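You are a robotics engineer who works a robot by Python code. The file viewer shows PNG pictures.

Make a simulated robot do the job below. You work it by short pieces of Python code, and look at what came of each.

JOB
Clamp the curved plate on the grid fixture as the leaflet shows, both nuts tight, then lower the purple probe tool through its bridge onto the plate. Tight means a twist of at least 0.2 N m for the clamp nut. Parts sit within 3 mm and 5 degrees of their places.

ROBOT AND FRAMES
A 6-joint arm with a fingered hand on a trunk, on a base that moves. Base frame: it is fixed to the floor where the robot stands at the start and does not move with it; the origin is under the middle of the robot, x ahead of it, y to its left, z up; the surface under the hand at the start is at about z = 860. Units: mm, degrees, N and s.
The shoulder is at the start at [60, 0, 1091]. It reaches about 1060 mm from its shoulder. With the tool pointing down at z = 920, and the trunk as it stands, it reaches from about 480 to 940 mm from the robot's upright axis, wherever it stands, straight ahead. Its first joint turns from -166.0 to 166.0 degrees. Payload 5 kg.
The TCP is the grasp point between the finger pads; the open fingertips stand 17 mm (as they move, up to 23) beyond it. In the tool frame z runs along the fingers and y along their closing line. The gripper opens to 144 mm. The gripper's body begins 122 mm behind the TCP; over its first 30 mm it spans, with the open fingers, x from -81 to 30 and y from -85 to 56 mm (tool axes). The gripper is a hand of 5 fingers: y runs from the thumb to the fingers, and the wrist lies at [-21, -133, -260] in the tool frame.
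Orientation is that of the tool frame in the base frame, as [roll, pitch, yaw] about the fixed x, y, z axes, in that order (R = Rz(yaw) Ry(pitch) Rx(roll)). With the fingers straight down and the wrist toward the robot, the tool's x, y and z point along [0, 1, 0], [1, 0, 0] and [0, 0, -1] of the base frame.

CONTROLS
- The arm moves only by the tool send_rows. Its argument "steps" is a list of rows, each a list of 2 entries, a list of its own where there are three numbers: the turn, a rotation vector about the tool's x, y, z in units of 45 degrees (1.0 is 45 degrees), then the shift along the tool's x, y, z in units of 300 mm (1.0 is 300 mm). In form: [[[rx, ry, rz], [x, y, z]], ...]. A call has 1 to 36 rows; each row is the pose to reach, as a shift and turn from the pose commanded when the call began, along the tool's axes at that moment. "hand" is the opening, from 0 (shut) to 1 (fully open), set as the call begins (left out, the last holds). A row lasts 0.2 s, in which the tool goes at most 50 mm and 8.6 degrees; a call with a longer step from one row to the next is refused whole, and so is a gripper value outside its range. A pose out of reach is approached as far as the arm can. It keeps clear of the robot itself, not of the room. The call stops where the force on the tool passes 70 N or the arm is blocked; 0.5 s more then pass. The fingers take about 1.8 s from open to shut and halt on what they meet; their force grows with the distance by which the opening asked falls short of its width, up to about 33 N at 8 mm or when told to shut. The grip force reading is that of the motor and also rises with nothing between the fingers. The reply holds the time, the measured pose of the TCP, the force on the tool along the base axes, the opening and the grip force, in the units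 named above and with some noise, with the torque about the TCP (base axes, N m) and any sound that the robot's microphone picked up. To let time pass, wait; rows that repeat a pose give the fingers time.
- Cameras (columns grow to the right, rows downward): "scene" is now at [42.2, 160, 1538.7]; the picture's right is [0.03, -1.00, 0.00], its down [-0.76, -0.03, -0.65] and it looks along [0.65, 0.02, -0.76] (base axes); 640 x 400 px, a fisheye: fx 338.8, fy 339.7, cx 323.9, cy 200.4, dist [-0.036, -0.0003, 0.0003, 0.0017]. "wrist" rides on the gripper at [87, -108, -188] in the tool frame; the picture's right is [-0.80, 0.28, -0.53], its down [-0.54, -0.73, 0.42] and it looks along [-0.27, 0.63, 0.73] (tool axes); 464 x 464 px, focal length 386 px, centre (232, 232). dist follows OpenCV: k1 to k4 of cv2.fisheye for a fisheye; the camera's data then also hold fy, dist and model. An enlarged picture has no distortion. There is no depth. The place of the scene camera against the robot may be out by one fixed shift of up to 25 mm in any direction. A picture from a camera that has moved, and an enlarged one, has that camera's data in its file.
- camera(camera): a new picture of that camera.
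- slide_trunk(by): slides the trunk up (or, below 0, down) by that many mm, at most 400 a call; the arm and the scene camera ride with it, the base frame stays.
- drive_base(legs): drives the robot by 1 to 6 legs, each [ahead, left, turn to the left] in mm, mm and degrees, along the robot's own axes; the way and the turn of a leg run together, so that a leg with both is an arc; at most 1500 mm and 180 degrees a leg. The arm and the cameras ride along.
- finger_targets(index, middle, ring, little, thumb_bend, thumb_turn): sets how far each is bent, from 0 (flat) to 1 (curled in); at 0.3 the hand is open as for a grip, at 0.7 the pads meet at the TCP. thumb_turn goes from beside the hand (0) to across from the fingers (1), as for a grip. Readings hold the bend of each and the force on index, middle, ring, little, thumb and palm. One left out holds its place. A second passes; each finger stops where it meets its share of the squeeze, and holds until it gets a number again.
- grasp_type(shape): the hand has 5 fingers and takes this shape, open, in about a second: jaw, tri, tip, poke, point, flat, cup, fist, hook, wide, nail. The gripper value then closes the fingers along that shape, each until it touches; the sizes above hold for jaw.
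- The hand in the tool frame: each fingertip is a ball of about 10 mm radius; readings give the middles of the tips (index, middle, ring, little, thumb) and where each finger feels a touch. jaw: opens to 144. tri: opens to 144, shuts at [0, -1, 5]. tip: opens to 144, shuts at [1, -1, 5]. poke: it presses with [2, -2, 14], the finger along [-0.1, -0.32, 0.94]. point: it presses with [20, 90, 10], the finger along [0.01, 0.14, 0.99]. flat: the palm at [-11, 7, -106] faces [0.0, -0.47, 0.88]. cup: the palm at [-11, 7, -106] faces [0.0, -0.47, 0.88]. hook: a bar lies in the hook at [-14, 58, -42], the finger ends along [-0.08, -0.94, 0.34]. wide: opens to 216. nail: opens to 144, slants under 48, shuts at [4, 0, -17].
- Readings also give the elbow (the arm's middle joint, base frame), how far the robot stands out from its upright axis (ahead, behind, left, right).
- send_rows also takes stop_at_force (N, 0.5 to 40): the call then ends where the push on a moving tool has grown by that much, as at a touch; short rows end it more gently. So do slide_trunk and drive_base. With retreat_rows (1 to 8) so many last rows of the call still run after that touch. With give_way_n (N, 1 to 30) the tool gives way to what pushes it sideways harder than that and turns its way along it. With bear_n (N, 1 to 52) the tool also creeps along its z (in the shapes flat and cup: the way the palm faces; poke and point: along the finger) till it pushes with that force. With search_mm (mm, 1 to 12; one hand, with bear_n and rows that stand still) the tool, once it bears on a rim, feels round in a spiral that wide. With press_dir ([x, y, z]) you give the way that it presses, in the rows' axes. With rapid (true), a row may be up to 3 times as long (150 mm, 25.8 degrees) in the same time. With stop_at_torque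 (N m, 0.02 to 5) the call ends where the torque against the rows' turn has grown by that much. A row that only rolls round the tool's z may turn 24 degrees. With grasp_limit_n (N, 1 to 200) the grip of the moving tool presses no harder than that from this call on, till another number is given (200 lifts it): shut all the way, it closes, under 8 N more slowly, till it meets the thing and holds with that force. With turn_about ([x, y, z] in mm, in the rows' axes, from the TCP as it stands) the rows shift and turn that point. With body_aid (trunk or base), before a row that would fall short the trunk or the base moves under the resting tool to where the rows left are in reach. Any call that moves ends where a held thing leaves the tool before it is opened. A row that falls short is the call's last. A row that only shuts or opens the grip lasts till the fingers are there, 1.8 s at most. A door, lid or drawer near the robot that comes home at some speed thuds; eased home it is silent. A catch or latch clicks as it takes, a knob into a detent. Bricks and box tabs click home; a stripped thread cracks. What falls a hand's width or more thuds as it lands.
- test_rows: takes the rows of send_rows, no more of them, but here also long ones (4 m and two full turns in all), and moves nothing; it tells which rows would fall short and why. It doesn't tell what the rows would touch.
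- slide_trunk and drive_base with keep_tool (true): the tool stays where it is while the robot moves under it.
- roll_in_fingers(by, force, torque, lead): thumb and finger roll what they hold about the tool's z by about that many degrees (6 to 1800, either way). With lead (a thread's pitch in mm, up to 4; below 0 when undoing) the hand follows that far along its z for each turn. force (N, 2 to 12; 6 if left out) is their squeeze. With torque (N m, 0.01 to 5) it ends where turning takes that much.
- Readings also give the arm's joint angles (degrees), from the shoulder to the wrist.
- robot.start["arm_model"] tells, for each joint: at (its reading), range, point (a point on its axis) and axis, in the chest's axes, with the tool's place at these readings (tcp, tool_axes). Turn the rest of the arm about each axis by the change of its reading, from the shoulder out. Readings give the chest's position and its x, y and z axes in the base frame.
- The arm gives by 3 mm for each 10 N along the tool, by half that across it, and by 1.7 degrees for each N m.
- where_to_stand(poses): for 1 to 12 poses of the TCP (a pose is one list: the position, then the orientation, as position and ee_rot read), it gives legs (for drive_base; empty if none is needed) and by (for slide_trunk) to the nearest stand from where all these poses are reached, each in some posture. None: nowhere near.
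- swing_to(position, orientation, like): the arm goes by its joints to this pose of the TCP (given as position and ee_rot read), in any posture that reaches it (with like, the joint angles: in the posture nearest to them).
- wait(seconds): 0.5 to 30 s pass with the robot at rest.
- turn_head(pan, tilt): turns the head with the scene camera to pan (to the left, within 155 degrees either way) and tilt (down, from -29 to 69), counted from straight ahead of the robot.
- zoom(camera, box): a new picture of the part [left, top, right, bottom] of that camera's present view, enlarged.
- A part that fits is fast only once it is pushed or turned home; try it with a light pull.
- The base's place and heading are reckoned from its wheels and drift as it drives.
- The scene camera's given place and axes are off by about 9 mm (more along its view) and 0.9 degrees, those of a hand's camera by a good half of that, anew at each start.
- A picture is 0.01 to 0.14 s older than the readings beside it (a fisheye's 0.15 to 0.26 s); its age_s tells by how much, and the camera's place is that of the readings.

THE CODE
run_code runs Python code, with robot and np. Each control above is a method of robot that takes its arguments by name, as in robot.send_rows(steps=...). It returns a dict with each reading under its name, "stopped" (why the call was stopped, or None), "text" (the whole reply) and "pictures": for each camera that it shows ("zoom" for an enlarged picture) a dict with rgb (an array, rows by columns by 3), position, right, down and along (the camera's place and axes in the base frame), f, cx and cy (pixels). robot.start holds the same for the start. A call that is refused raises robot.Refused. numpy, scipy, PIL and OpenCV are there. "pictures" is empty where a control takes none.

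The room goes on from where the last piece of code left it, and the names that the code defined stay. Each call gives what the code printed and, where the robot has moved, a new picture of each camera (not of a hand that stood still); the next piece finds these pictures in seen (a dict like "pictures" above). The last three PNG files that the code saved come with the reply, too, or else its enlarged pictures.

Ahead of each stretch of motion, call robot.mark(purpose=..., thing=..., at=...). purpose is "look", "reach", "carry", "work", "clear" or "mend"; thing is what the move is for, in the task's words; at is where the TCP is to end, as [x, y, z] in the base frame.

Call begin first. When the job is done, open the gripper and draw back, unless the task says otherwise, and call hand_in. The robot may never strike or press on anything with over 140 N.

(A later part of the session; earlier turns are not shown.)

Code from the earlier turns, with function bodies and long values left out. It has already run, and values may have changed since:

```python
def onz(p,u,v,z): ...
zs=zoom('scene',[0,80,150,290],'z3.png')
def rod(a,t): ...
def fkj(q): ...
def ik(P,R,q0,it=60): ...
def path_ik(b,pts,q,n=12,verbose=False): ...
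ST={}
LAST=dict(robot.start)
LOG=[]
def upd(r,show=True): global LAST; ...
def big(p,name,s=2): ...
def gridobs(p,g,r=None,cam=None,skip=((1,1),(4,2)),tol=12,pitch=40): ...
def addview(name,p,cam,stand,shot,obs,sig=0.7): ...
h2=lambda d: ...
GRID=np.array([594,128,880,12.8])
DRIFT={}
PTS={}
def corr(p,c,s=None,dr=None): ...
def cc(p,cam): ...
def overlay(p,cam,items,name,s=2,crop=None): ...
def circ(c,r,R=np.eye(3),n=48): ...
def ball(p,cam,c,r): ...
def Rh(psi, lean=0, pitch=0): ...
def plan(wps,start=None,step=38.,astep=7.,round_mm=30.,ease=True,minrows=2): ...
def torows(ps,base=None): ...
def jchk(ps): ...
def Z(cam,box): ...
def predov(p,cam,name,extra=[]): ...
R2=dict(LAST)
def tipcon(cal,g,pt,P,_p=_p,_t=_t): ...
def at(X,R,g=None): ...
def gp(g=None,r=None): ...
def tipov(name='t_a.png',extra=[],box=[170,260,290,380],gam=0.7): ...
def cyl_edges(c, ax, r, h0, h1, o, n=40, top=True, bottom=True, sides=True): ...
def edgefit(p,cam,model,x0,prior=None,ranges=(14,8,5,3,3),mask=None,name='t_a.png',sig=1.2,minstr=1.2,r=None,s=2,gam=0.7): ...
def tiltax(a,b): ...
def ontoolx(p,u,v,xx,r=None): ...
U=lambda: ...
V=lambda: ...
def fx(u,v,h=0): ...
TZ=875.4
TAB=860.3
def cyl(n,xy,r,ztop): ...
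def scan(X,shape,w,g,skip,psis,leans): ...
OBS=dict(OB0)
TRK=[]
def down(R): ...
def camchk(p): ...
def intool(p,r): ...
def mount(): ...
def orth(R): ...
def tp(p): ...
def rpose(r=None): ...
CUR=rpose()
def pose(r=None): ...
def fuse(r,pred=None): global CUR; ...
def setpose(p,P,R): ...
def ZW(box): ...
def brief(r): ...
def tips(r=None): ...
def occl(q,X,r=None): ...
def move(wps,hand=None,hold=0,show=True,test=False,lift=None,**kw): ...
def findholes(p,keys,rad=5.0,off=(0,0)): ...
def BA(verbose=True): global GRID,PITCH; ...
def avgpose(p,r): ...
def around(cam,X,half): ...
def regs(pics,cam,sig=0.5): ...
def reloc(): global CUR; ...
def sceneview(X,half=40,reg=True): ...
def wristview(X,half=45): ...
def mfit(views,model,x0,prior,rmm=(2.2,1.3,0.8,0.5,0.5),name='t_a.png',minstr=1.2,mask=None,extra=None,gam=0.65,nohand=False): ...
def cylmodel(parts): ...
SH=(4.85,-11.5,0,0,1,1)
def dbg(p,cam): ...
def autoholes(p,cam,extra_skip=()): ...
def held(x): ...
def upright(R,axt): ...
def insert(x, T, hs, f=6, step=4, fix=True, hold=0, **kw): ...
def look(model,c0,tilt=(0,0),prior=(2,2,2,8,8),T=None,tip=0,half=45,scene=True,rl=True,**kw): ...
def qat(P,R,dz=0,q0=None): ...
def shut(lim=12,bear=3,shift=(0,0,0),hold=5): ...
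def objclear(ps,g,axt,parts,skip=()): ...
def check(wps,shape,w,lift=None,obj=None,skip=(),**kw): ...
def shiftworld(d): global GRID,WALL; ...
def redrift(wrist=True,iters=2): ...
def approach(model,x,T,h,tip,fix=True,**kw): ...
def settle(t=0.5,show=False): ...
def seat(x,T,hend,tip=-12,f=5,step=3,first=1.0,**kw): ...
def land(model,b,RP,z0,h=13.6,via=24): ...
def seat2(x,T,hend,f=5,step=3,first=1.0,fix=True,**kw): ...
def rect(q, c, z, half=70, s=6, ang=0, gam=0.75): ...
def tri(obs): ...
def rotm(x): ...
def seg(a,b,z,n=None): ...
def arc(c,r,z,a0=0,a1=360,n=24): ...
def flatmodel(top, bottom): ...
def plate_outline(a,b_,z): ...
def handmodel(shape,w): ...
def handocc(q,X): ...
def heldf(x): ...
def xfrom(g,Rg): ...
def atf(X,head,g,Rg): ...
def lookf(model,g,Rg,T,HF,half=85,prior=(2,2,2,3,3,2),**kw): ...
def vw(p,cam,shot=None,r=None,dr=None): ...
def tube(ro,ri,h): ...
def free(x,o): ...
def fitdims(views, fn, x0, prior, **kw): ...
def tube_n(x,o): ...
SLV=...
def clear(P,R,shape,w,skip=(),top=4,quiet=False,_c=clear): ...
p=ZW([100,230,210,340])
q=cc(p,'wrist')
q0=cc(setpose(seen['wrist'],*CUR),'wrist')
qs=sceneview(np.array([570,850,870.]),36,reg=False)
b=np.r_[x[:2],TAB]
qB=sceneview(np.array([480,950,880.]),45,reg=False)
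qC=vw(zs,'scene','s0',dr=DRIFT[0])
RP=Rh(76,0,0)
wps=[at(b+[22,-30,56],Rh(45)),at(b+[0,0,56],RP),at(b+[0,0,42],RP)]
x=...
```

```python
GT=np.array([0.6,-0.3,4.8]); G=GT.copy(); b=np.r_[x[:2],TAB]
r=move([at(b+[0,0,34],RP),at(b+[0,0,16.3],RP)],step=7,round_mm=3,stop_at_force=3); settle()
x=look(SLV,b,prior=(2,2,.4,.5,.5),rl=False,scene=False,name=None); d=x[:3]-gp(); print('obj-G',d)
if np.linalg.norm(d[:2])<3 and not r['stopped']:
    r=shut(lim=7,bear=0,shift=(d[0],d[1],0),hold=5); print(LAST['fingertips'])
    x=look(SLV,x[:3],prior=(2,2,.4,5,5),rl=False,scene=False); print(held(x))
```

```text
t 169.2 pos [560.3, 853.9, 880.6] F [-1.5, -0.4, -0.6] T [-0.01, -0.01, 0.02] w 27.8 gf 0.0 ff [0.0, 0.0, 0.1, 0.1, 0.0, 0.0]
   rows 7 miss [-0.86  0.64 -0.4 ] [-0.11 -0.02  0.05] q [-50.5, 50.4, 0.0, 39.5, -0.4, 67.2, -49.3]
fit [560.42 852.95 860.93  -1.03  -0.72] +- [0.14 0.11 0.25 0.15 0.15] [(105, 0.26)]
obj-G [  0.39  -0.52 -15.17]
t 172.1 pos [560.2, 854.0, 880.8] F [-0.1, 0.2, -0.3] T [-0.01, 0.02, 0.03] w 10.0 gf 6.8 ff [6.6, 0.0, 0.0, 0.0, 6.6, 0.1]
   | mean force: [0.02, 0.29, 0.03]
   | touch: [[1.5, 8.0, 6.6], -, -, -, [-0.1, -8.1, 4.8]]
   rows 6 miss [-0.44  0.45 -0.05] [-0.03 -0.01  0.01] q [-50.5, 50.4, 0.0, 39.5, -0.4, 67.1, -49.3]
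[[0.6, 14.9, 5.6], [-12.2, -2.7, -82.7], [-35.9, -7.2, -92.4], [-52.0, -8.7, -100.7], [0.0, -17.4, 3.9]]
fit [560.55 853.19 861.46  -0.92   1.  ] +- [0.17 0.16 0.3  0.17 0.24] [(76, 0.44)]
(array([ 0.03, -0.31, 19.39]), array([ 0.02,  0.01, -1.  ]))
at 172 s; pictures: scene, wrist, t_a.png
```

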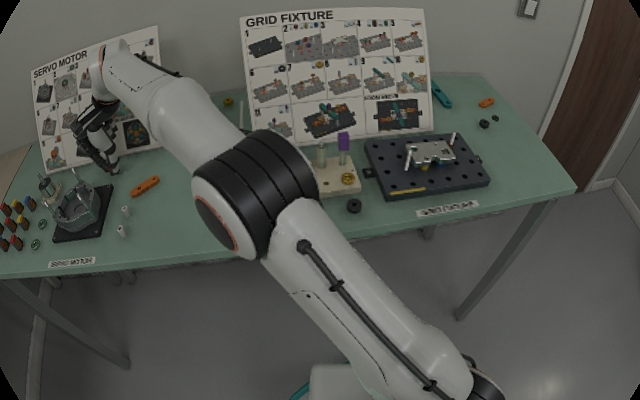

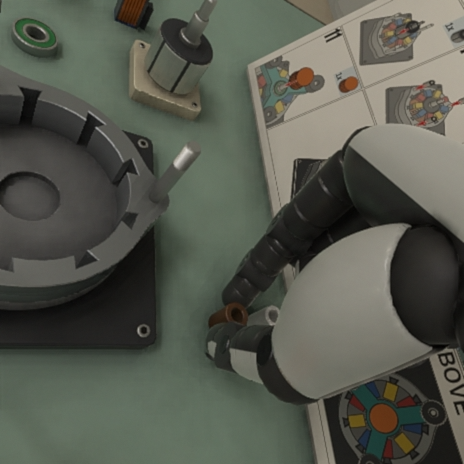

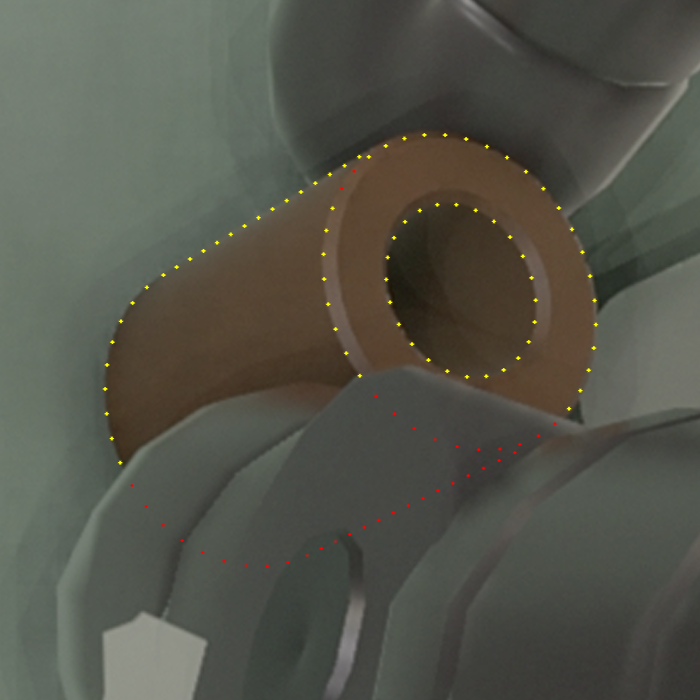

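```python
OBS.pop('slL'); g=np.array([0,0,20.3]); axt=np.array([0.005,0.005,-1.]); T=fx(-60,-20); RT=Rh(23,0,0)
robot.mark(purpose='carry',thing='brown sleeve',at=[562,183,900])
wps=[at([548,800,945],Rh(66),g),at([505,520,965],Rh(42),g),at(T+[-10,45,84],RT,g),at(T+[0,0,73],RT,g),at(T+[0,0,60],RT,g)]
if check(wps,'tip',16,lift=[3,10,24],obj=(g,axt,[(8,0)]),round_mm=14):
    r=move(wps,lift=[3,10,24],round_mm=14,grasp_limit_n=9); settle(show=True)
    P,R=pose(); x=look(SLV,P+R@g,T=T)
```

```text
hand (9.4, 'white1', 'idx0') at 0 / 96 end (14.0, 'studL', 'th0') obj (5.5, 'studL')
q min [-51. -19.  34. -10.  52. -60.   0.] max [ 10.  52. 117.  10.  72. -21.   0.] end [ 10. -16. 117.  10.  58. -60.   0.]
25 every row is in reach
t 177.5 pos [561.8, 180.1, 960.2] F [-0.5, -0.1, -0.6] T [-0.01, 0.0, 0.01] w 11.4 gf 8.6 ff [8.4, 0.1, 0.1, 0.0, 8.4, 0.1]
   | touch: [[0.4, 8.3, 4.3], -, -, -, [1.1, -9.2, 3.6]]
   rows 25 miss [-0.25 -1.28  0.18] [-0.02  0.05  0.1 ] q [10.2, -15.3, 0.0, 116.3, 10.1, 58.2, -60.4]
t 178.0 pos [562.2, 180.5, 959.7] F [-0.4, -0.5, 0.1] T [-0.01, -0.01, 0.0] w 11.4 gf 9.3 ff [8.3, 0.0, 0.1, 0.1, 8.5, 0.1]
   | mean force: [-0.24, -0.08, -0.27]
   | touch: [[0.3, 8.4, 5.0], -, -, -, [1.4, -8.2, 4.1]]
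wrist holes 9 shot [-0.02 -0.01 -0.71 -0.01  0.04 -0.  ] rms 0.115
  tool moved by [-0.14 -0.03 -0.79]
scene holes 5 shot [ 0.16 -0.22 -0.04 -0.06  0.    0.  ] rms 0.095
fit [562.39 181.12 939.04  -0.46  -0.02] +- [0.15 0.05 0.15 0.24 0.14] [(73, 0.34), (63, 0.28)]
  ref-T [ 0.1  -1.55 59.51] tip-T [ 0.1  -1.55 59.51] in tool [ 0.05  0.5  20.03]
at 178 s; pictures: scene, wrist, t_a.png
```

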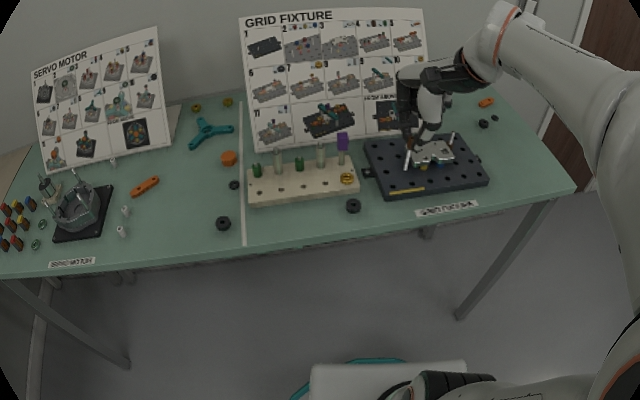

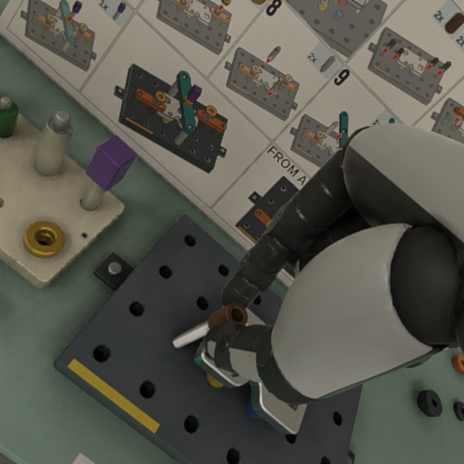

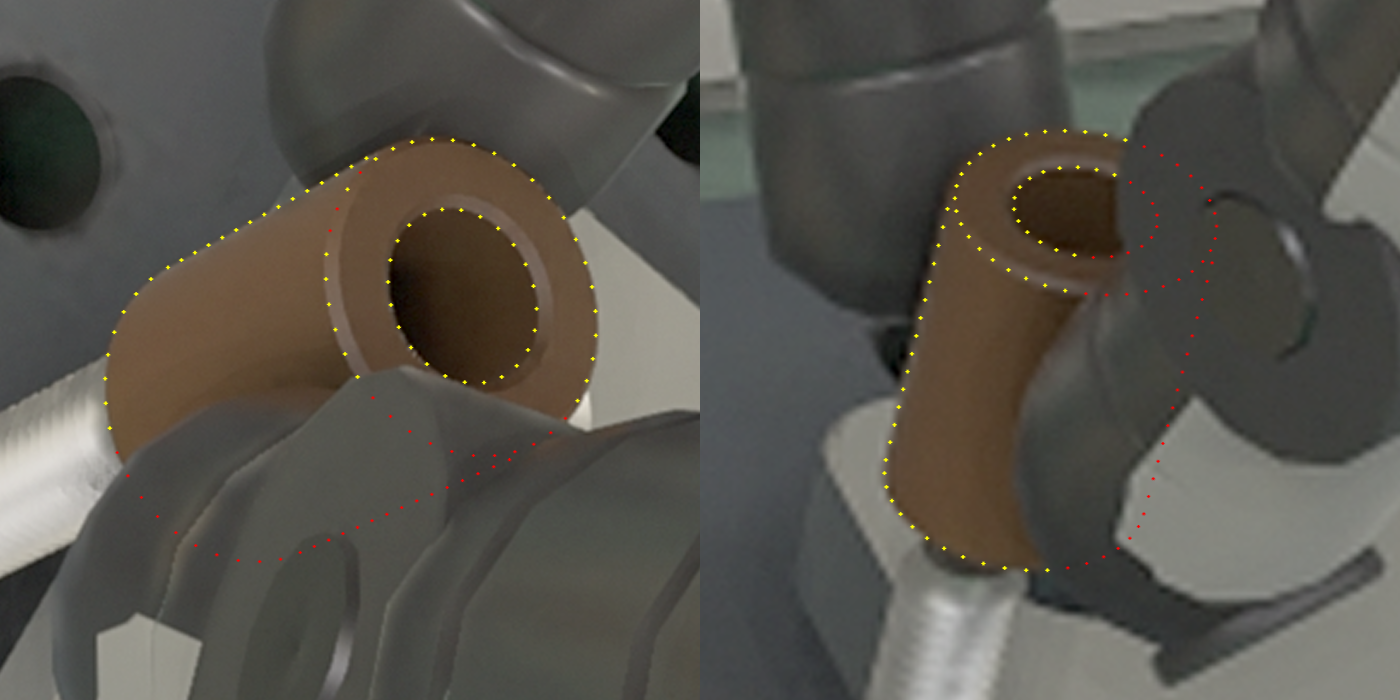

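```python
g,axt=held(x); P,R=pose(); d=T-x[:3]; d[2]=0; dz=T[2]+1.5-x[2]
r=move([(P+d+[0,0,-2.5],R),(P+d+[0,0,-11],R)],step=3,round_mm=0.4,stop_at_force=3.5)
if not r['stopped']:
    P,R=pose(); r=move([(P+[-0.4,0,T[2]+1.5-(P+R@g)[2]],R)],step=5,stop_at_force=3.5)
settle(show=True); P,R=pose(); x=look(SLV,P+R@g,T=T)
```

```text
t 180.4 pos [561.7, 182.8, 945.6] F [0.9, -0.1, -0.6] T [0.01, -0.02, -0.02] w 11.4 gf 9.2 ff [8.6, 0.2, 0.1, 0.1, 8.2, 0.0]
   | touch: [[0.7, 7.4, 4.8], -, -, -, [1.2, -8.1, 4.2]]
   rows 7 miss [-0.09  0.17 -1.24] [-0.02 -0.02  0.03] q [9.7, -15.2, 0.0, 118.0, 11.2, 55.9, -60.3]
t 183.2 pos [561.9, 183.6, 901.3] F [-0.1, -1.1, 0.1] T [0.02, -0.01, 0.03] w 11.5 gf 9.3 ff [8.5, 0.0, 0.1, 0.0, 8.8, 0.0]
   | touch: [[0.8, 8.0, 5.8], -, -, -, [0.2, -6.9, 4.2]]
   rows 12 miss [0.25 0.49 0.12] [-0.01 -0.01  0.01] q [9.7, -13.8, 0.0, 123.3, 16.3, 48.9, -62.5]
t 183.7 pos [561.9, 183.6, 901.5] F [0.7, -1.1, 1.0] T [0.0, -0.06, -0.01] w 11.5 gf 8.6 ff [8.5, 0.1, 0.0, 0.0, 8.8, 0.1]
   | mean force: [0.27, -1.27, 0.5]
   | touch: [[0.5, 7.7, 5.9], -, -, -, [-0.4, -7.1, 2.9]]
wrist holes 7 shot [-0.19  0.07 -0.52 -0.02  0.04 -0.07] rms 0.185
  tool moved by [-0.37 -0.16 -0.6 ]
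scene holes 6 shot [ 0.19 -0.22 -0.05 -0.08  0.02  0.02] rms 0.155
fit [562.21 182.8  881.1    0.63   1.74] +- [0.19 0.05 0.22 0.26 0.15] [(68, 0.29), (58, 0.18)]
  ref-T [-0.08  0.13  1.57] tip-T [-0.08  0.13  1.57] in tool [-0.65  0.62 19.64]
at 184 s; pictures: scene, wrist, t_a.png
```

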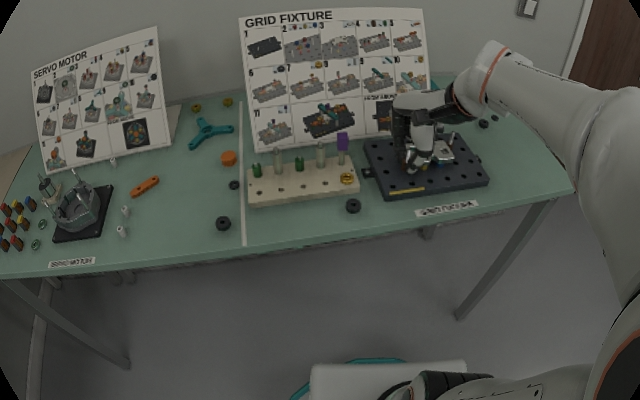

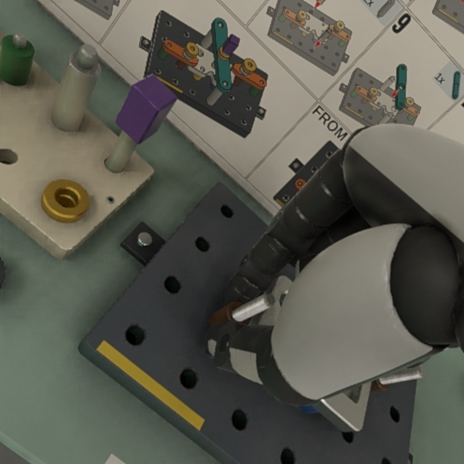

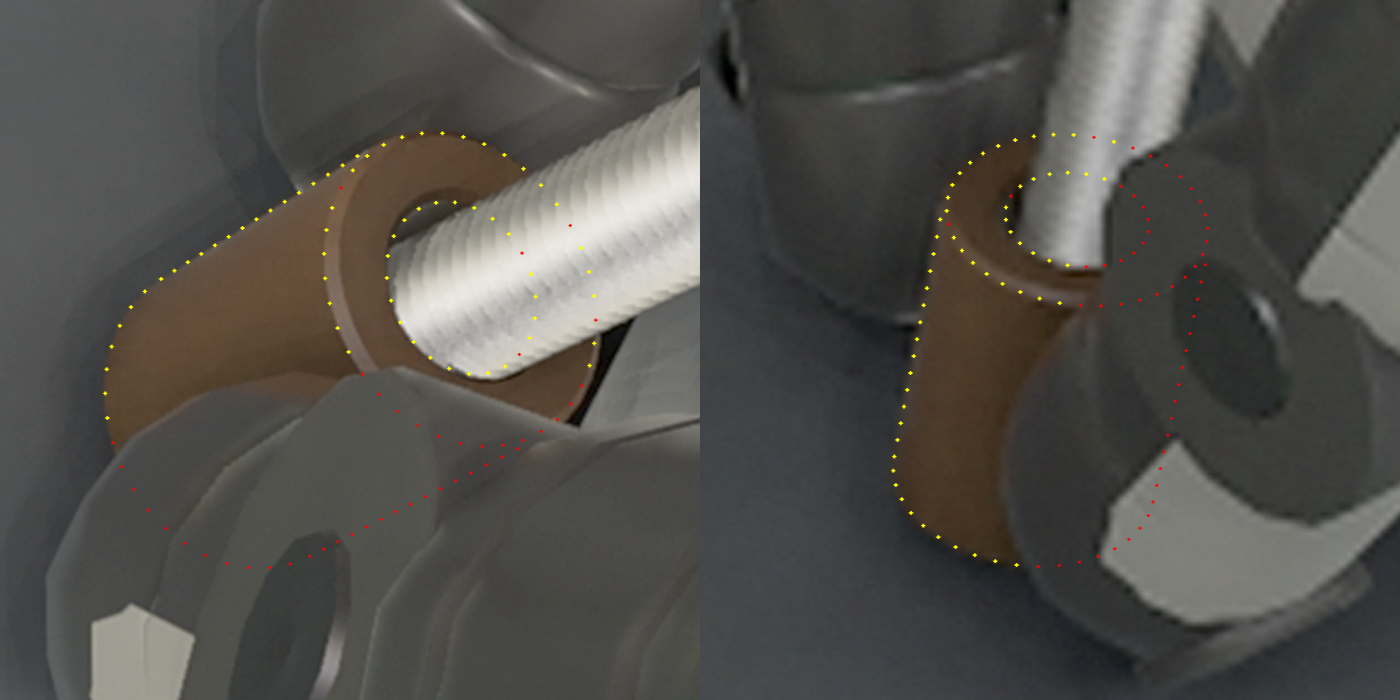

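```python
cyl('sleeveL',T,8,GRID[2]+22.5)
def post_n(x,o):
    c=x[:3]; ax=np.array([0,0,1.]); ro,h,rp,hp=x[3:7]
    A=cyl_edges(c,ax,ro,0.2,0.3,o,top=False,sides=False); B=cyl_edges(c,ax,ro-.3,h-.1,h,o,bottom=False,sides=False); C=cyl_edges(c,ax,rp-.7,hp-.1,hp,o,n=24,bottom=False,sides=False)
    D=cyl_edges(c,ax,ro,0,20,o,top=False,bottom=False); Dx=D[0].copy(); Dx[:,2]=c[2]+(Dx[:,2]-c[2])*h/20
    E=cyl_edges(c,ax,rp,0,8,o,n=24,top=False); Ex=E[0].copy(); Ex[:,2]=c[2]+h+(Ex[:,2]-c[2])*(hp-h-1)/8
    return np.r_[A[0],B[0],C[0],Dx,Ex],np.r_[A[1],B[1],C[1],D[1],E[1]]
qa2=vw(ST['w2_a'],'wrist','w2',R2); qt=vw(ST['s1_tray'],'scene','s1')
xg=fitdims([qa2,qt],post_n,[*PTS['g2'][:2],TZ,8.5,24,3,32.5],[2,2,.5,.5,2,.3,2],name='t_a.png')
xq=fitdims([qa2,qt],post_n,[*PTS['p1'][:2],TZ,8.5,52,4.4,61],[2,2,.5,.5,2,.3,2],name='t_b.png')
G=GT.copy()
for n in ('g2','g1'):
    print(n,[(ps_,clear(*at(np.r_[PTS[n][:2],TZ+17.5],Rh(ps_,ln)),'tip',28,(n,),quiet=True)) for ps_,ln in ((13,0),(25,0),(35,0),(45,0),(25,10),(35,10),(45,10))])
for u,v in ((-100,-20),(100,20)):
    print(u,[(ps_,clear(*at(fx(u,v,18),Rh(ps_,ln)),'tip',28,quiet=True)) for ps_,ln in ((13,0),(25,0),(35,0),(45,0),(35,10))])
```

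```text
fit [560.22 393.21 874.85   8.73  25.33   3.55  32.17] +- [0.2  0.06 0.32 0.04 0.19 0.05 0.2 ] [(130, 0.26), (130, 0.25)]
fit [550.61 434.02 874.69   8.79  52.74   4.73  62.73] +- [0.17 0.09 0.3  0.04 0.18 0.06 0.22] [(122, 0.47), (124, 0.49)]
g2 [(13, (5.0, 'p2', 'ring0')), (25, (7.4, 'p2', 'ring0')), (35, (11.3, 'p2', 'ring0')), (45, (14.3, 'p1', 'idx0')), (25, (15.5, 'p2', 'ring0')), (35, (15.8, 'p1', 'idx1')), (45, (9.4, 'p1', 'idx1'))]
g1 [(13, (4.2, 'p1', 'ring1')), (25, (6.0, 'p1', 'ring0')), (35, (9.2, 'p1', 'ring0')), (45, (13.8, 'p1', 'ring0')), (25, (14.3, 'p1', 'ring0')), (35, (16.4, 'p1', 'ring0')), (45, (16.6, 'p1', 'th0'))]
-100 [(13, (11.5, 'studL', 'ring1')), (25, (13.2, 'studL', 'ring0')), (35, (16.0, 'studL', 'ring0')), (45, (14.1, 'sleeveL', 'th0')), (35, (18.3, 'sleeveL', 'th0'))]
100 [(13, (28.0, 'sleeveR', 'th0')), (25, (24.3, 'sleeveR', 'idx0')), (35, (20.1, 'sleeveR', 'idx0')), (45, (15.5, 'sleeveR', 'idx0')), (35, (18.7, 'sleeveR', 'idx0'))]
at 184 s; pictures: t_a.png, t_b.png
```

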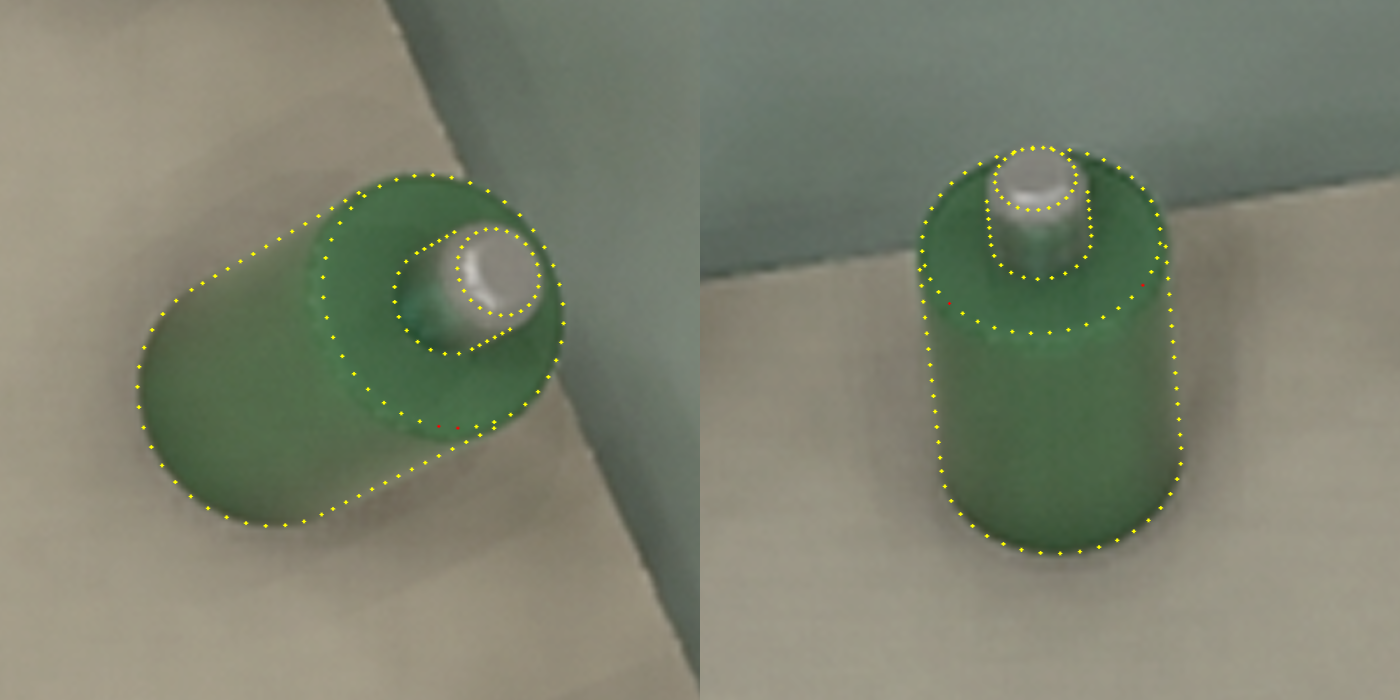

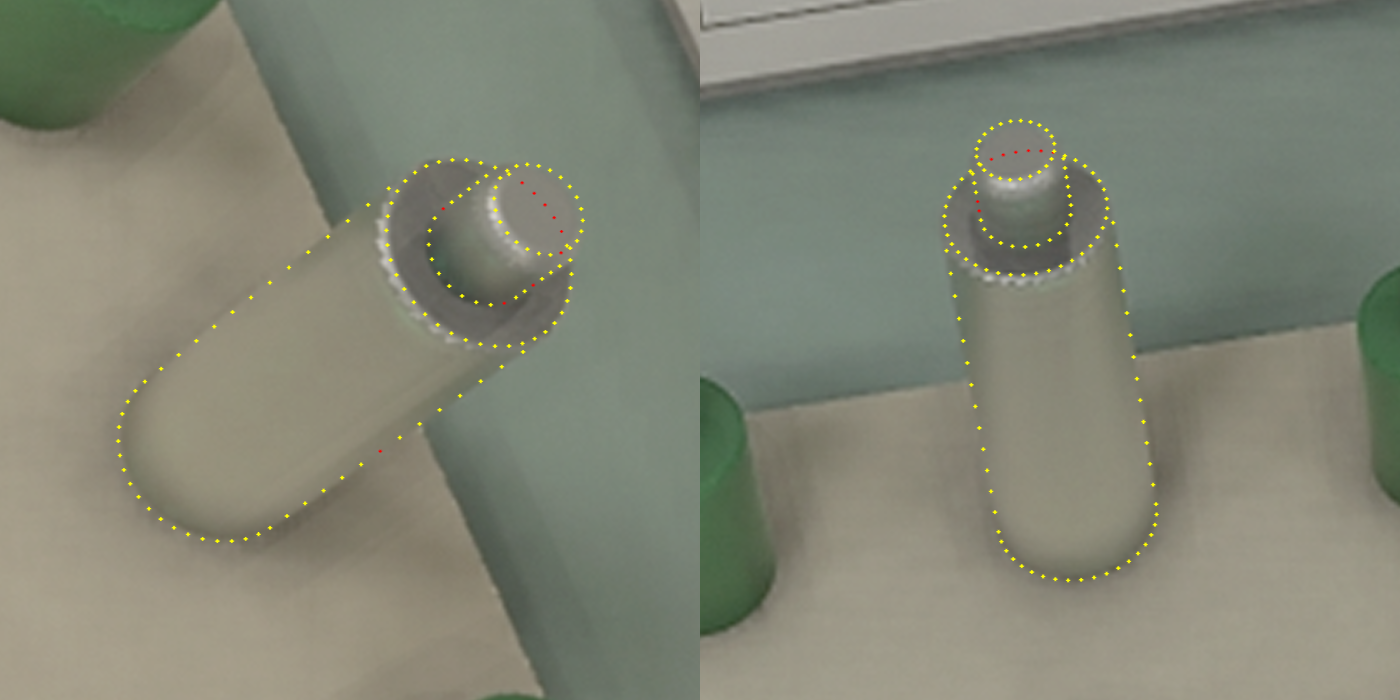

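```python
print(pose())
```

```text
(array([561.41, 183.2 , 900.74]), array([[-0.39,  0.92, -0.  ],
       [ 0.92,  0.39, -0.  ],
       [-0.  , -0.  , -1.  ]]))
at 184 s; pictures: none, as the robot has not moved
```

```python
GRN=cylmodel([(8.75,0,24.7,1,1,1),(3.5,24.7,32.2,1,0,1),SH])
GRN0=cylmodel([(8.75,0,24.7,1,1,1),(3.5,24.7,32.2,1,0,1)])
robot.camera(camera='scene')
p=around('scene',np.r_[PTS['g1'][:2],TZ+10]*0.5+np.r_[PTS['g2'][:2],TZ+10]*0.5,60)
its=[(np.array([np.r_[PTS[n][:2],TZ+h_]]),(255,255,0),n) for n,h_ in (('g1',32),('g2',32),('p1',62),('p2',62),('bush',9))]
overlay(p,'scene',its,'t_b.png',s=1)
print(p['rgb'].shape)
for n in ('g1','g2'):
    c=np.r_[PTS[n][:2],TZ]; x=mfit([sceneview(c,reg=False)],GRN0,np.r_[c,0,0],(3,3,.2,.3,.3),name='t_a.png' if n=='g1' else 't_c.png')
```

```text
(640, 640, 3)
fit [541.25 474.82 875.37  -0.52  -0.25] +- [0.23 0.09 0.2  0.22 0.16] [(137, 0.27)]
fit [559.95 392.99 875.35  -0.64  -0.29] +- [0.24 0.07 0.2  0.23 0.16] [(137, 0.27)]
at 184 s; pictures: t_b.png, t_a.png, t_c.png
```

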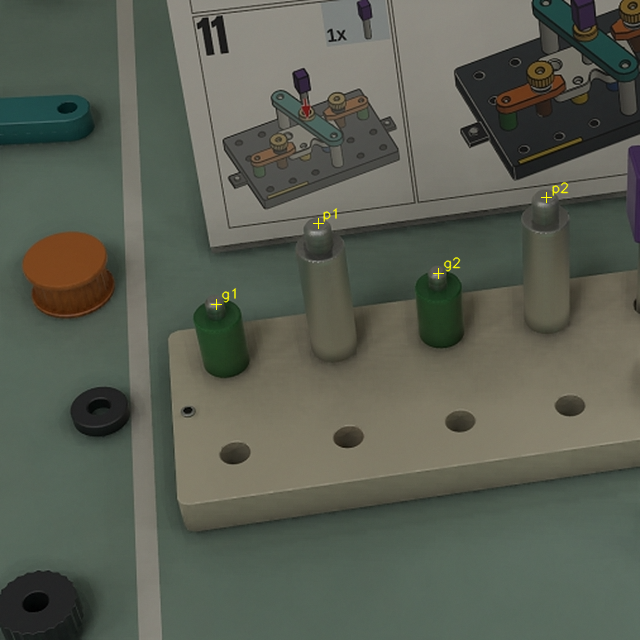

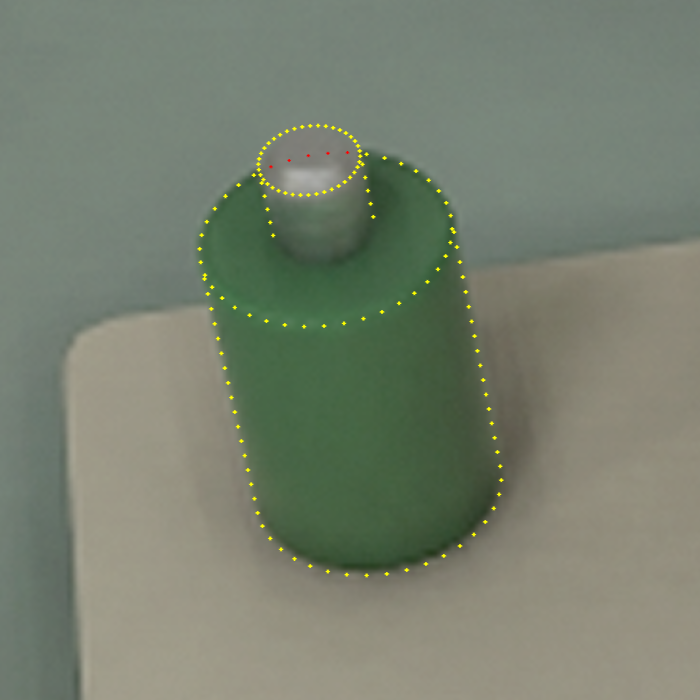

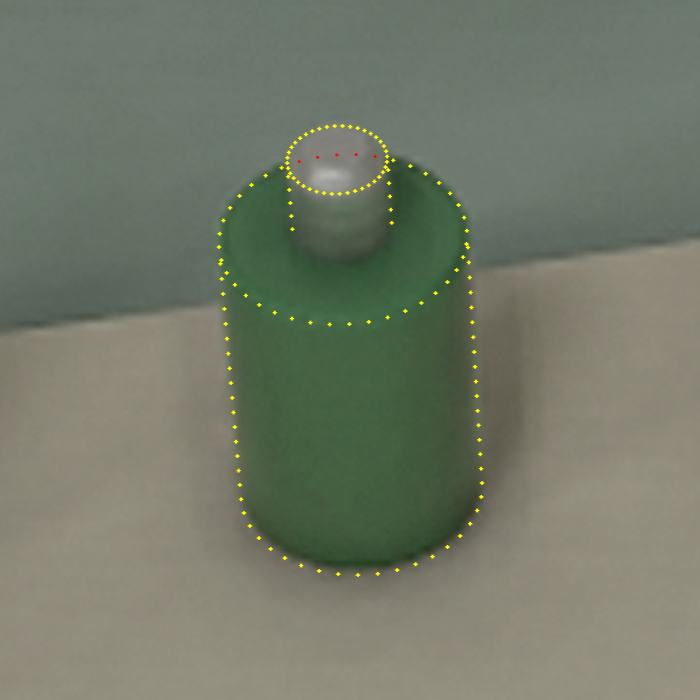

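```python
G=GT.copy() if isinstance(GT,np.ndarray) else np.array(GT)
b=np.array([559.7,392.8]); RP=Rh(35,10); P,R=pose()
wps=[(P+[0,25,85],R),at([b[0]-3,b[1]-30,TZ+108],RP),at([b[0],b[1],TZ+85],RP),at([b[0],b[1],TZ+36],RP)]
lf=[0,2,8,22,42,62]
ok=check(wps,'tip',28,lift=lf,skip=('g2','sleeveL','studL'),round_mm=20)
if ok:
    robot.mark(purpose='clear',thing='left brown sleeve',at=[float(v) for v in P+[0,0,62]])
    move([],lift=lf,hand=0.2)
    robot.mark(purpose='reach',thing='green post',at=[float(v) for v in at([b[0],b[1],TZ+17.5],RP)[0]])
    move(wps,round_mm=20)
    settle()
    x=look(GRN0,[b[0],b[1],TZ],prior=(2,2,.25,.5,.5),rl=False,scene=False); print(x[:3]-gp())
```

```text
hand (7.9, 'plate', 'idx0') at 0 / 43 end (17.1, 'p1', 'idx0') obj None
q min [-26. -17. 112. -16.  40. -62.   0.] max [ 10. -10. 123.  16.  59. -20.   0.] end [-26. -10. 118. -15.  40. -20.   0.]
16 every row is in reach
t 186.2 pos [559.8, 180.1, 963.0] F [0.8, -0.6, 0.4] T [-0.01, 0.01, -0.03] w 28.1 gf 0.1 ff [0.0, 0.1, 0.1, 0.0, 0.0, 0.0]
   rows 6 miss [-0.8  -1.55  0.13] [-0.03 -0.06 -0.06] q [10.0, -15.7, 0.0, 116.3, 9.7, 58.5, -60.1]
t 188.9 pos [559.9, 395.5, 918.8] F [0.7, 0.1, 0.1] T [-0.03, 0.0, -0.03] w 28.1 gf 0.1 ff [0.0, 0.1, 0.0, 0.0, 0.0, 0.0]
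   rows 10 miss [0.05 1.16 1.28] [ 0.15  0.22 -0.22] q [-26.1, -10.3, 0.0, 117.6, -14.7, 40.6, -19.5]
fit [560.14 391.85 875.57  -1.71   0.42] +- [0.16 0.05 0.21 0.13 0.09] [(119, 0.45)]
[  0.35  -2.67 -37.76]
at 189 s; pictures: scene, wrist, t_a.png
```

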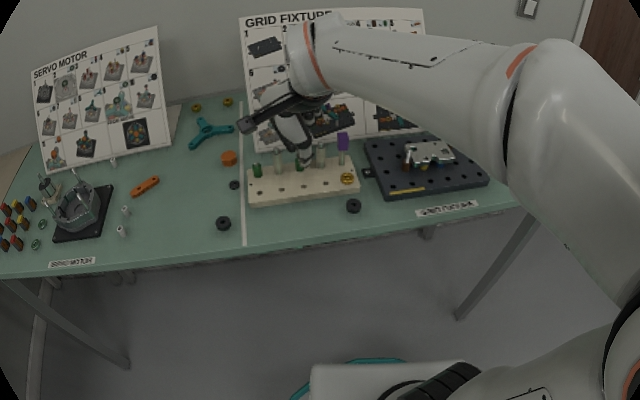

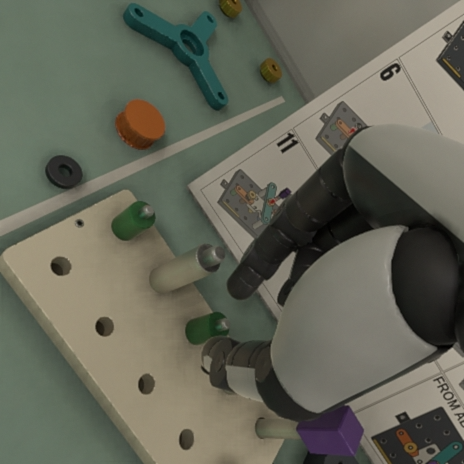

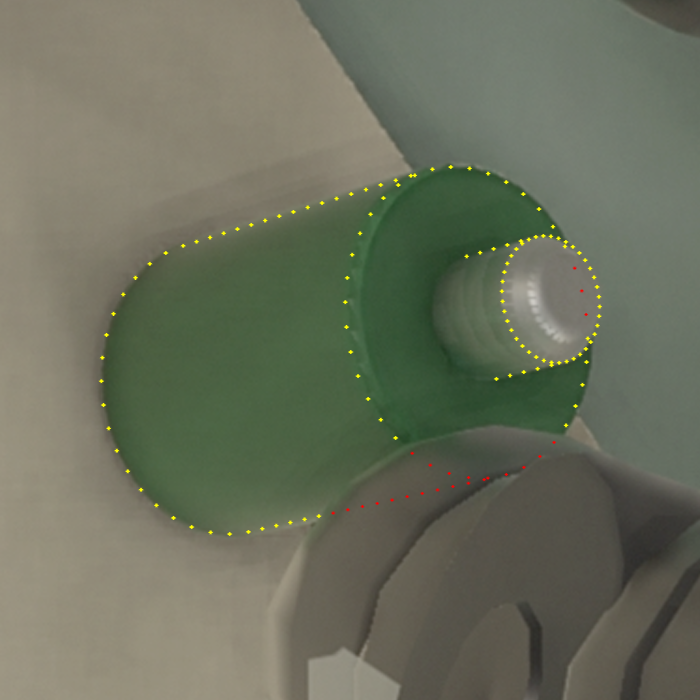

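```python
ST['w6_nuts']=cc(ZW([190,0,310,120]),'wrist'); ST['w6_wash']=cc(ZW([20,130,110,220]),'wrist'); ST['w6_full']=cc(setpose(seen['wrist'],*CUR),'wrist')
for k in ('w6_nuts','w6_wash','w6_full'): ST[k]['cam']='wrist'
c=x[:3]+17.5*tiltax(*x[3:5]); c[2]=TZ+17.5
robot.mark(purpose='reach',thing='green post',at=[float(v) for v in at(c,RP)[0]])
move([at(c+[0,0,13],RP),at(c,RP)],step=6,round_mm=3,stop_at_force=3)
r=shut(lim=7,bear=0)
print(r['stopped'],r['gripper_width'],tips()[[0,4]]-c)
x=look(GRN0,x[:3],prior=(2,2,.4,2,2),rl=False,scene=False); print(x[:3]-gp())
```

```text
t 190.9 pos [560.5, 391.9, 897.1] F [-0.3, -0.2, 0.2] T [-0.01, 0.03, 0.01] w 28.1 gf 0.0 ff [0.1, 0.1, 0.1, 0.0, 0.1, 0.0]
   rows 6 miss [ 0.39 -0.22 -0.32] [ 0.14 -0.02  0.02] q [-25.7, -9.9, 0.0, 120.3, -13.2, 36.4, -19.4]
t 193.4 pos [560.5, 391.9, 897.0] F [0.3, 0.5, 0.5] T [-0.02, 0.03, 0.01] w 15.1 gf 7.2 ff [5.0, 0.0, 0.0, 0.1, 5.1, 0.0]
   | mean force: [-0.07, -0.16, 0.13]
   | touch: [[1.8, 7.6, 4.9], -, -, -, [2.5, -9.8, 4.1]]
   rows 6 miss [ 0.19 -0.11 -0.21] [ 0.07 -0.01  0.01] q [-25.7, -9.9, 0.0, 120.3, -13.2, 36.4, -19.4]
None 15.1 [[ 13.31   9.23  -0.47]
 [-13.78 -11.54   0.4 ]]
fit [559.51 392.53 876.66  -2.19   0.63] +- [0.23 0.06 0.28 0.16 0.11] [(108, 0.79)]
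[ -0.7    0.87 -15.72]
at 193 s; pictures: scene, wrist, t_a.png
```

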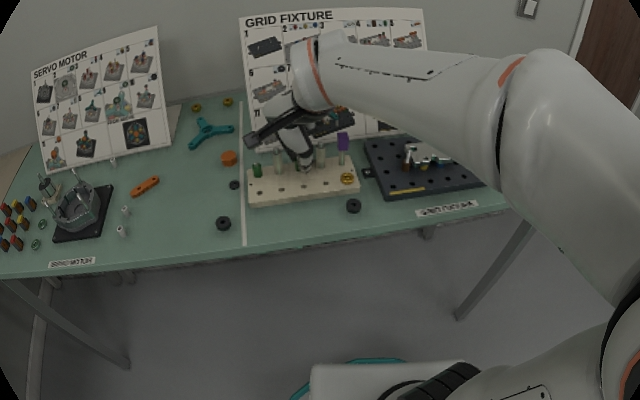

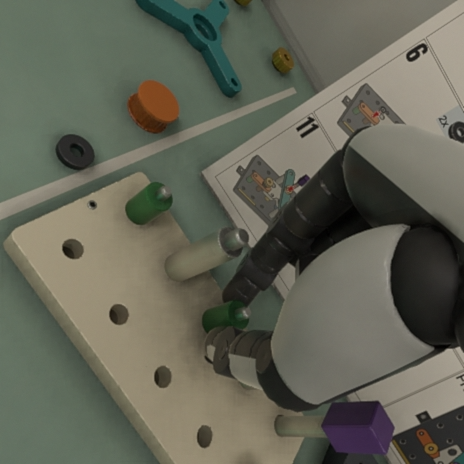

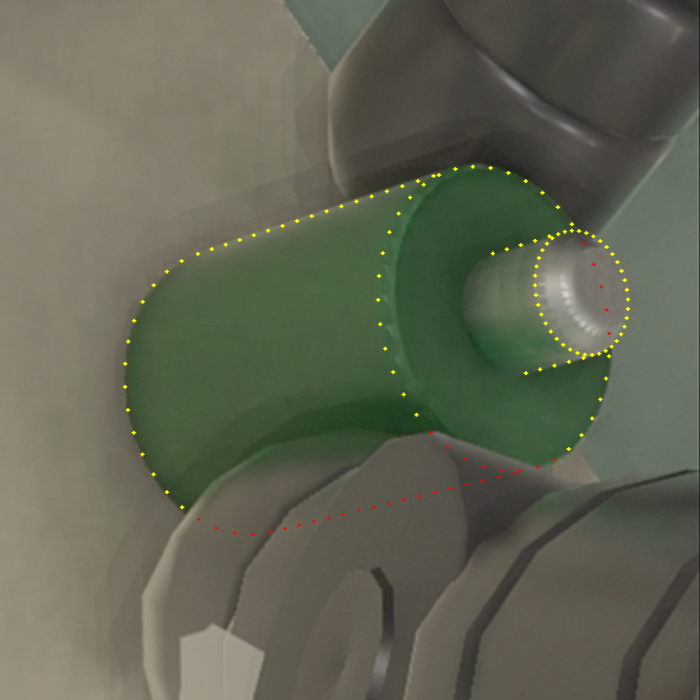

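```python
for n in ('g2','g2_'): OBS.pop(n,None)
GRN=cylmodel([(8.75,0.3,24.3,0,1,1),(8.2,24.8,24.9,1,0,0),(3.5,24.9,31.5,1,0,1),SH])
GRN0=cylmodel([(8.75,0.3,24.3,0,1,1),(8.2,24.8,24.9,1,0,0),(3.5,24.9,31.5,1,0,1)])
x=look(GRN0,np.r_[x[:2],TZ],prior=(2,2,.3,2,2),rl=False,scene=False); print(x[:3]-gp())
g,axt=held(np.r_[x[:3],0,0]); T=fx(100,20); P,R=pose()
wps=[(P+[0,-15,92],R),at(fx(40,0,88),R,g),at(T+[0,0,72],R,g),at(T+[0,0,18.5],R,g)]
lf=[2,6,12,22,42,62]
ok=check(wps,'tip',17,lift=lf,obj=(g,axt,[(5,-13),(9,0)]),round_mm=18)
if ok:
    robot.mark(purpose='carry',thing='green post',at=[float(v) for v in at(T,R,g)[0]])
    r=move(wps,lift=lf,round_mm=18,grasp_limit_n=9)
    settle()
    x=look(GRN,xfrom(g,R.T)[:3],T=T,tip=-12)
```

```text
fit [559.29 392.62 876.43  -0.47   0.17] +- [0.21 0.06 0.25 0.17 0.12] [(106, 0.76)]
[ -0.91   0.96 -15.94]
hand (14.6, 'p1', 'idx1') at 0 / 64 end (19.5, 'studR', 'idx0') obj (13.5, 'studR')
q min [-26. -15.  99. -15.  37. -97.   0.] max [ 25.   3. 120.  20.  66. -20.   0.] end [ 25.   3. 104.  20.  60. -97.   0.]
20 every row is in reach
t 197.9 pos [640.9, 35.3, 921.2] F [0.4, 0.0, -1.0] T [-0.01, -0.01, -0.01] w 12.7 gf 8.3 ff [7.5, 0.2, 0.0, 0.0, 7.5, 0.0]
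   | touch: [[3.2, 7.9, 5.0], -, -, -, [2.2, -10.3, 3.2]]
   rows 20 miss [1.37 0.1  1.19] [0.08 0.02 0.  ] q [24.8, 2.9, 0.0, 103.7, 19.8, 59.8, -96.7]
wrist holes 8 shot [ 0.65 -0.23 -0.84 -0.13  0.01  0.09] rms 0.115
  tool moved by [ 0.68 -0.37 -0.78]
scene holes 5 shot [ 0.01 -0.23  0.02 -0.04  0.01 -0.01] rms 0.075
fit [639.68  35.82 898.7   -0.74   0.5 ] +- [0.1  0.04 0.12 0.09 0.06] [(130, 0.77), (140, 0.43)]
  ref-T [ 2.54  0.12 19.16] tip-T [2.69 0.02 7.16] in tool [ 5.08 -0.6  20.56]
at 198 s; pictures: scene, wrist, t_a.png
```

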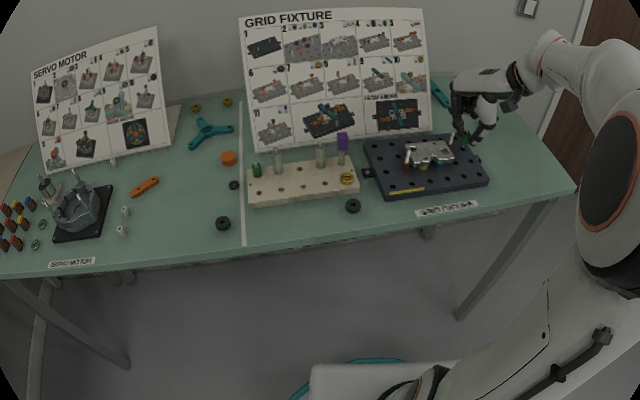

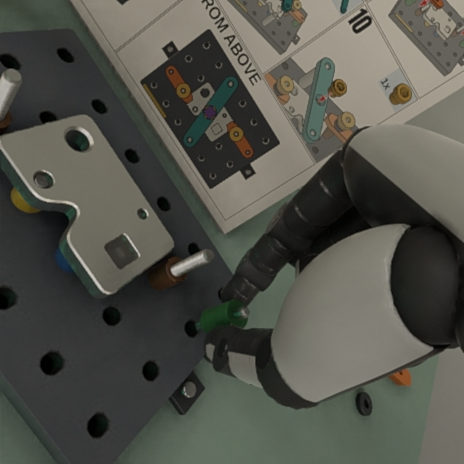

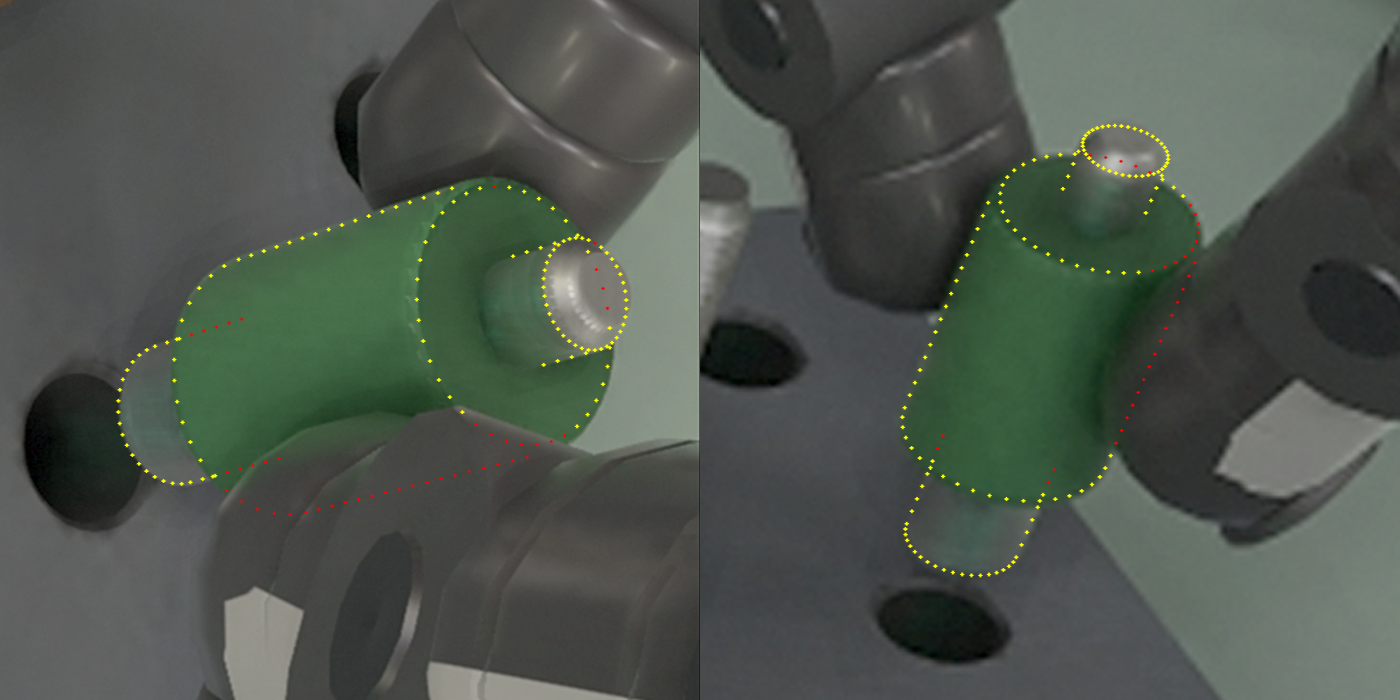

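```python
r=seat(x,T+[-0.2,0,0],-0.5,tip=-12,f=5,first=2.5)
settle(); x=look(GRN0,xfrom(*(lambda gg:(gg,pose()[1].T))(np.array([5.08,-0.6,20.56])))[:3],T=T,tip=0)
```

```text
t 200.2 pos [636.8, 35.9, 912.7] F [0.4, 0.0, -0.9] T [-0.02, 0.01, 0.0] w 12.6 gf 8.3 ff [7.2, 0.1, 0.0, 0.0, 7.3, 0.1]
   | touch: [[2.5, 8.3, 5.0], -, -, -, [3.4, -10.1, 3.9]]
   | stopped in row 6: the force on the tool changed by as much as was asked; the commanded pose now lies on the row's line, as far along as the tool got
   rows 10 miss [-1.3   0.99 12.54] [ 0.17  0.   -0.09] q [25.0, 2.4, 0.0, 105.3, 20.7, 58.8, -97.4]
wrist holes 8 shot [-0.1  -0.14 -0.29 -0.12  0.02  0.1 ] rms 0.14
  tool moved by [-0.09 -0.21 -0.27]
scene holes 5 shot [ 0.14 -0.4  -0.07 -0.04  0.    0.01] rms 0.12
fit [634.73  37.16 892.74   0.21   0.41] +- [0.12 0.04 0.12 0.15 0.09] [(103, 0.52), (110, 0.46)]
  ref-T [-2.41  1.46 13.21] tip-T [-2.41  1.46 13.21] in tool [ 5.7  -0.85 19.09]
at 201 s; pictures: scene, wrist, t_a.png
```

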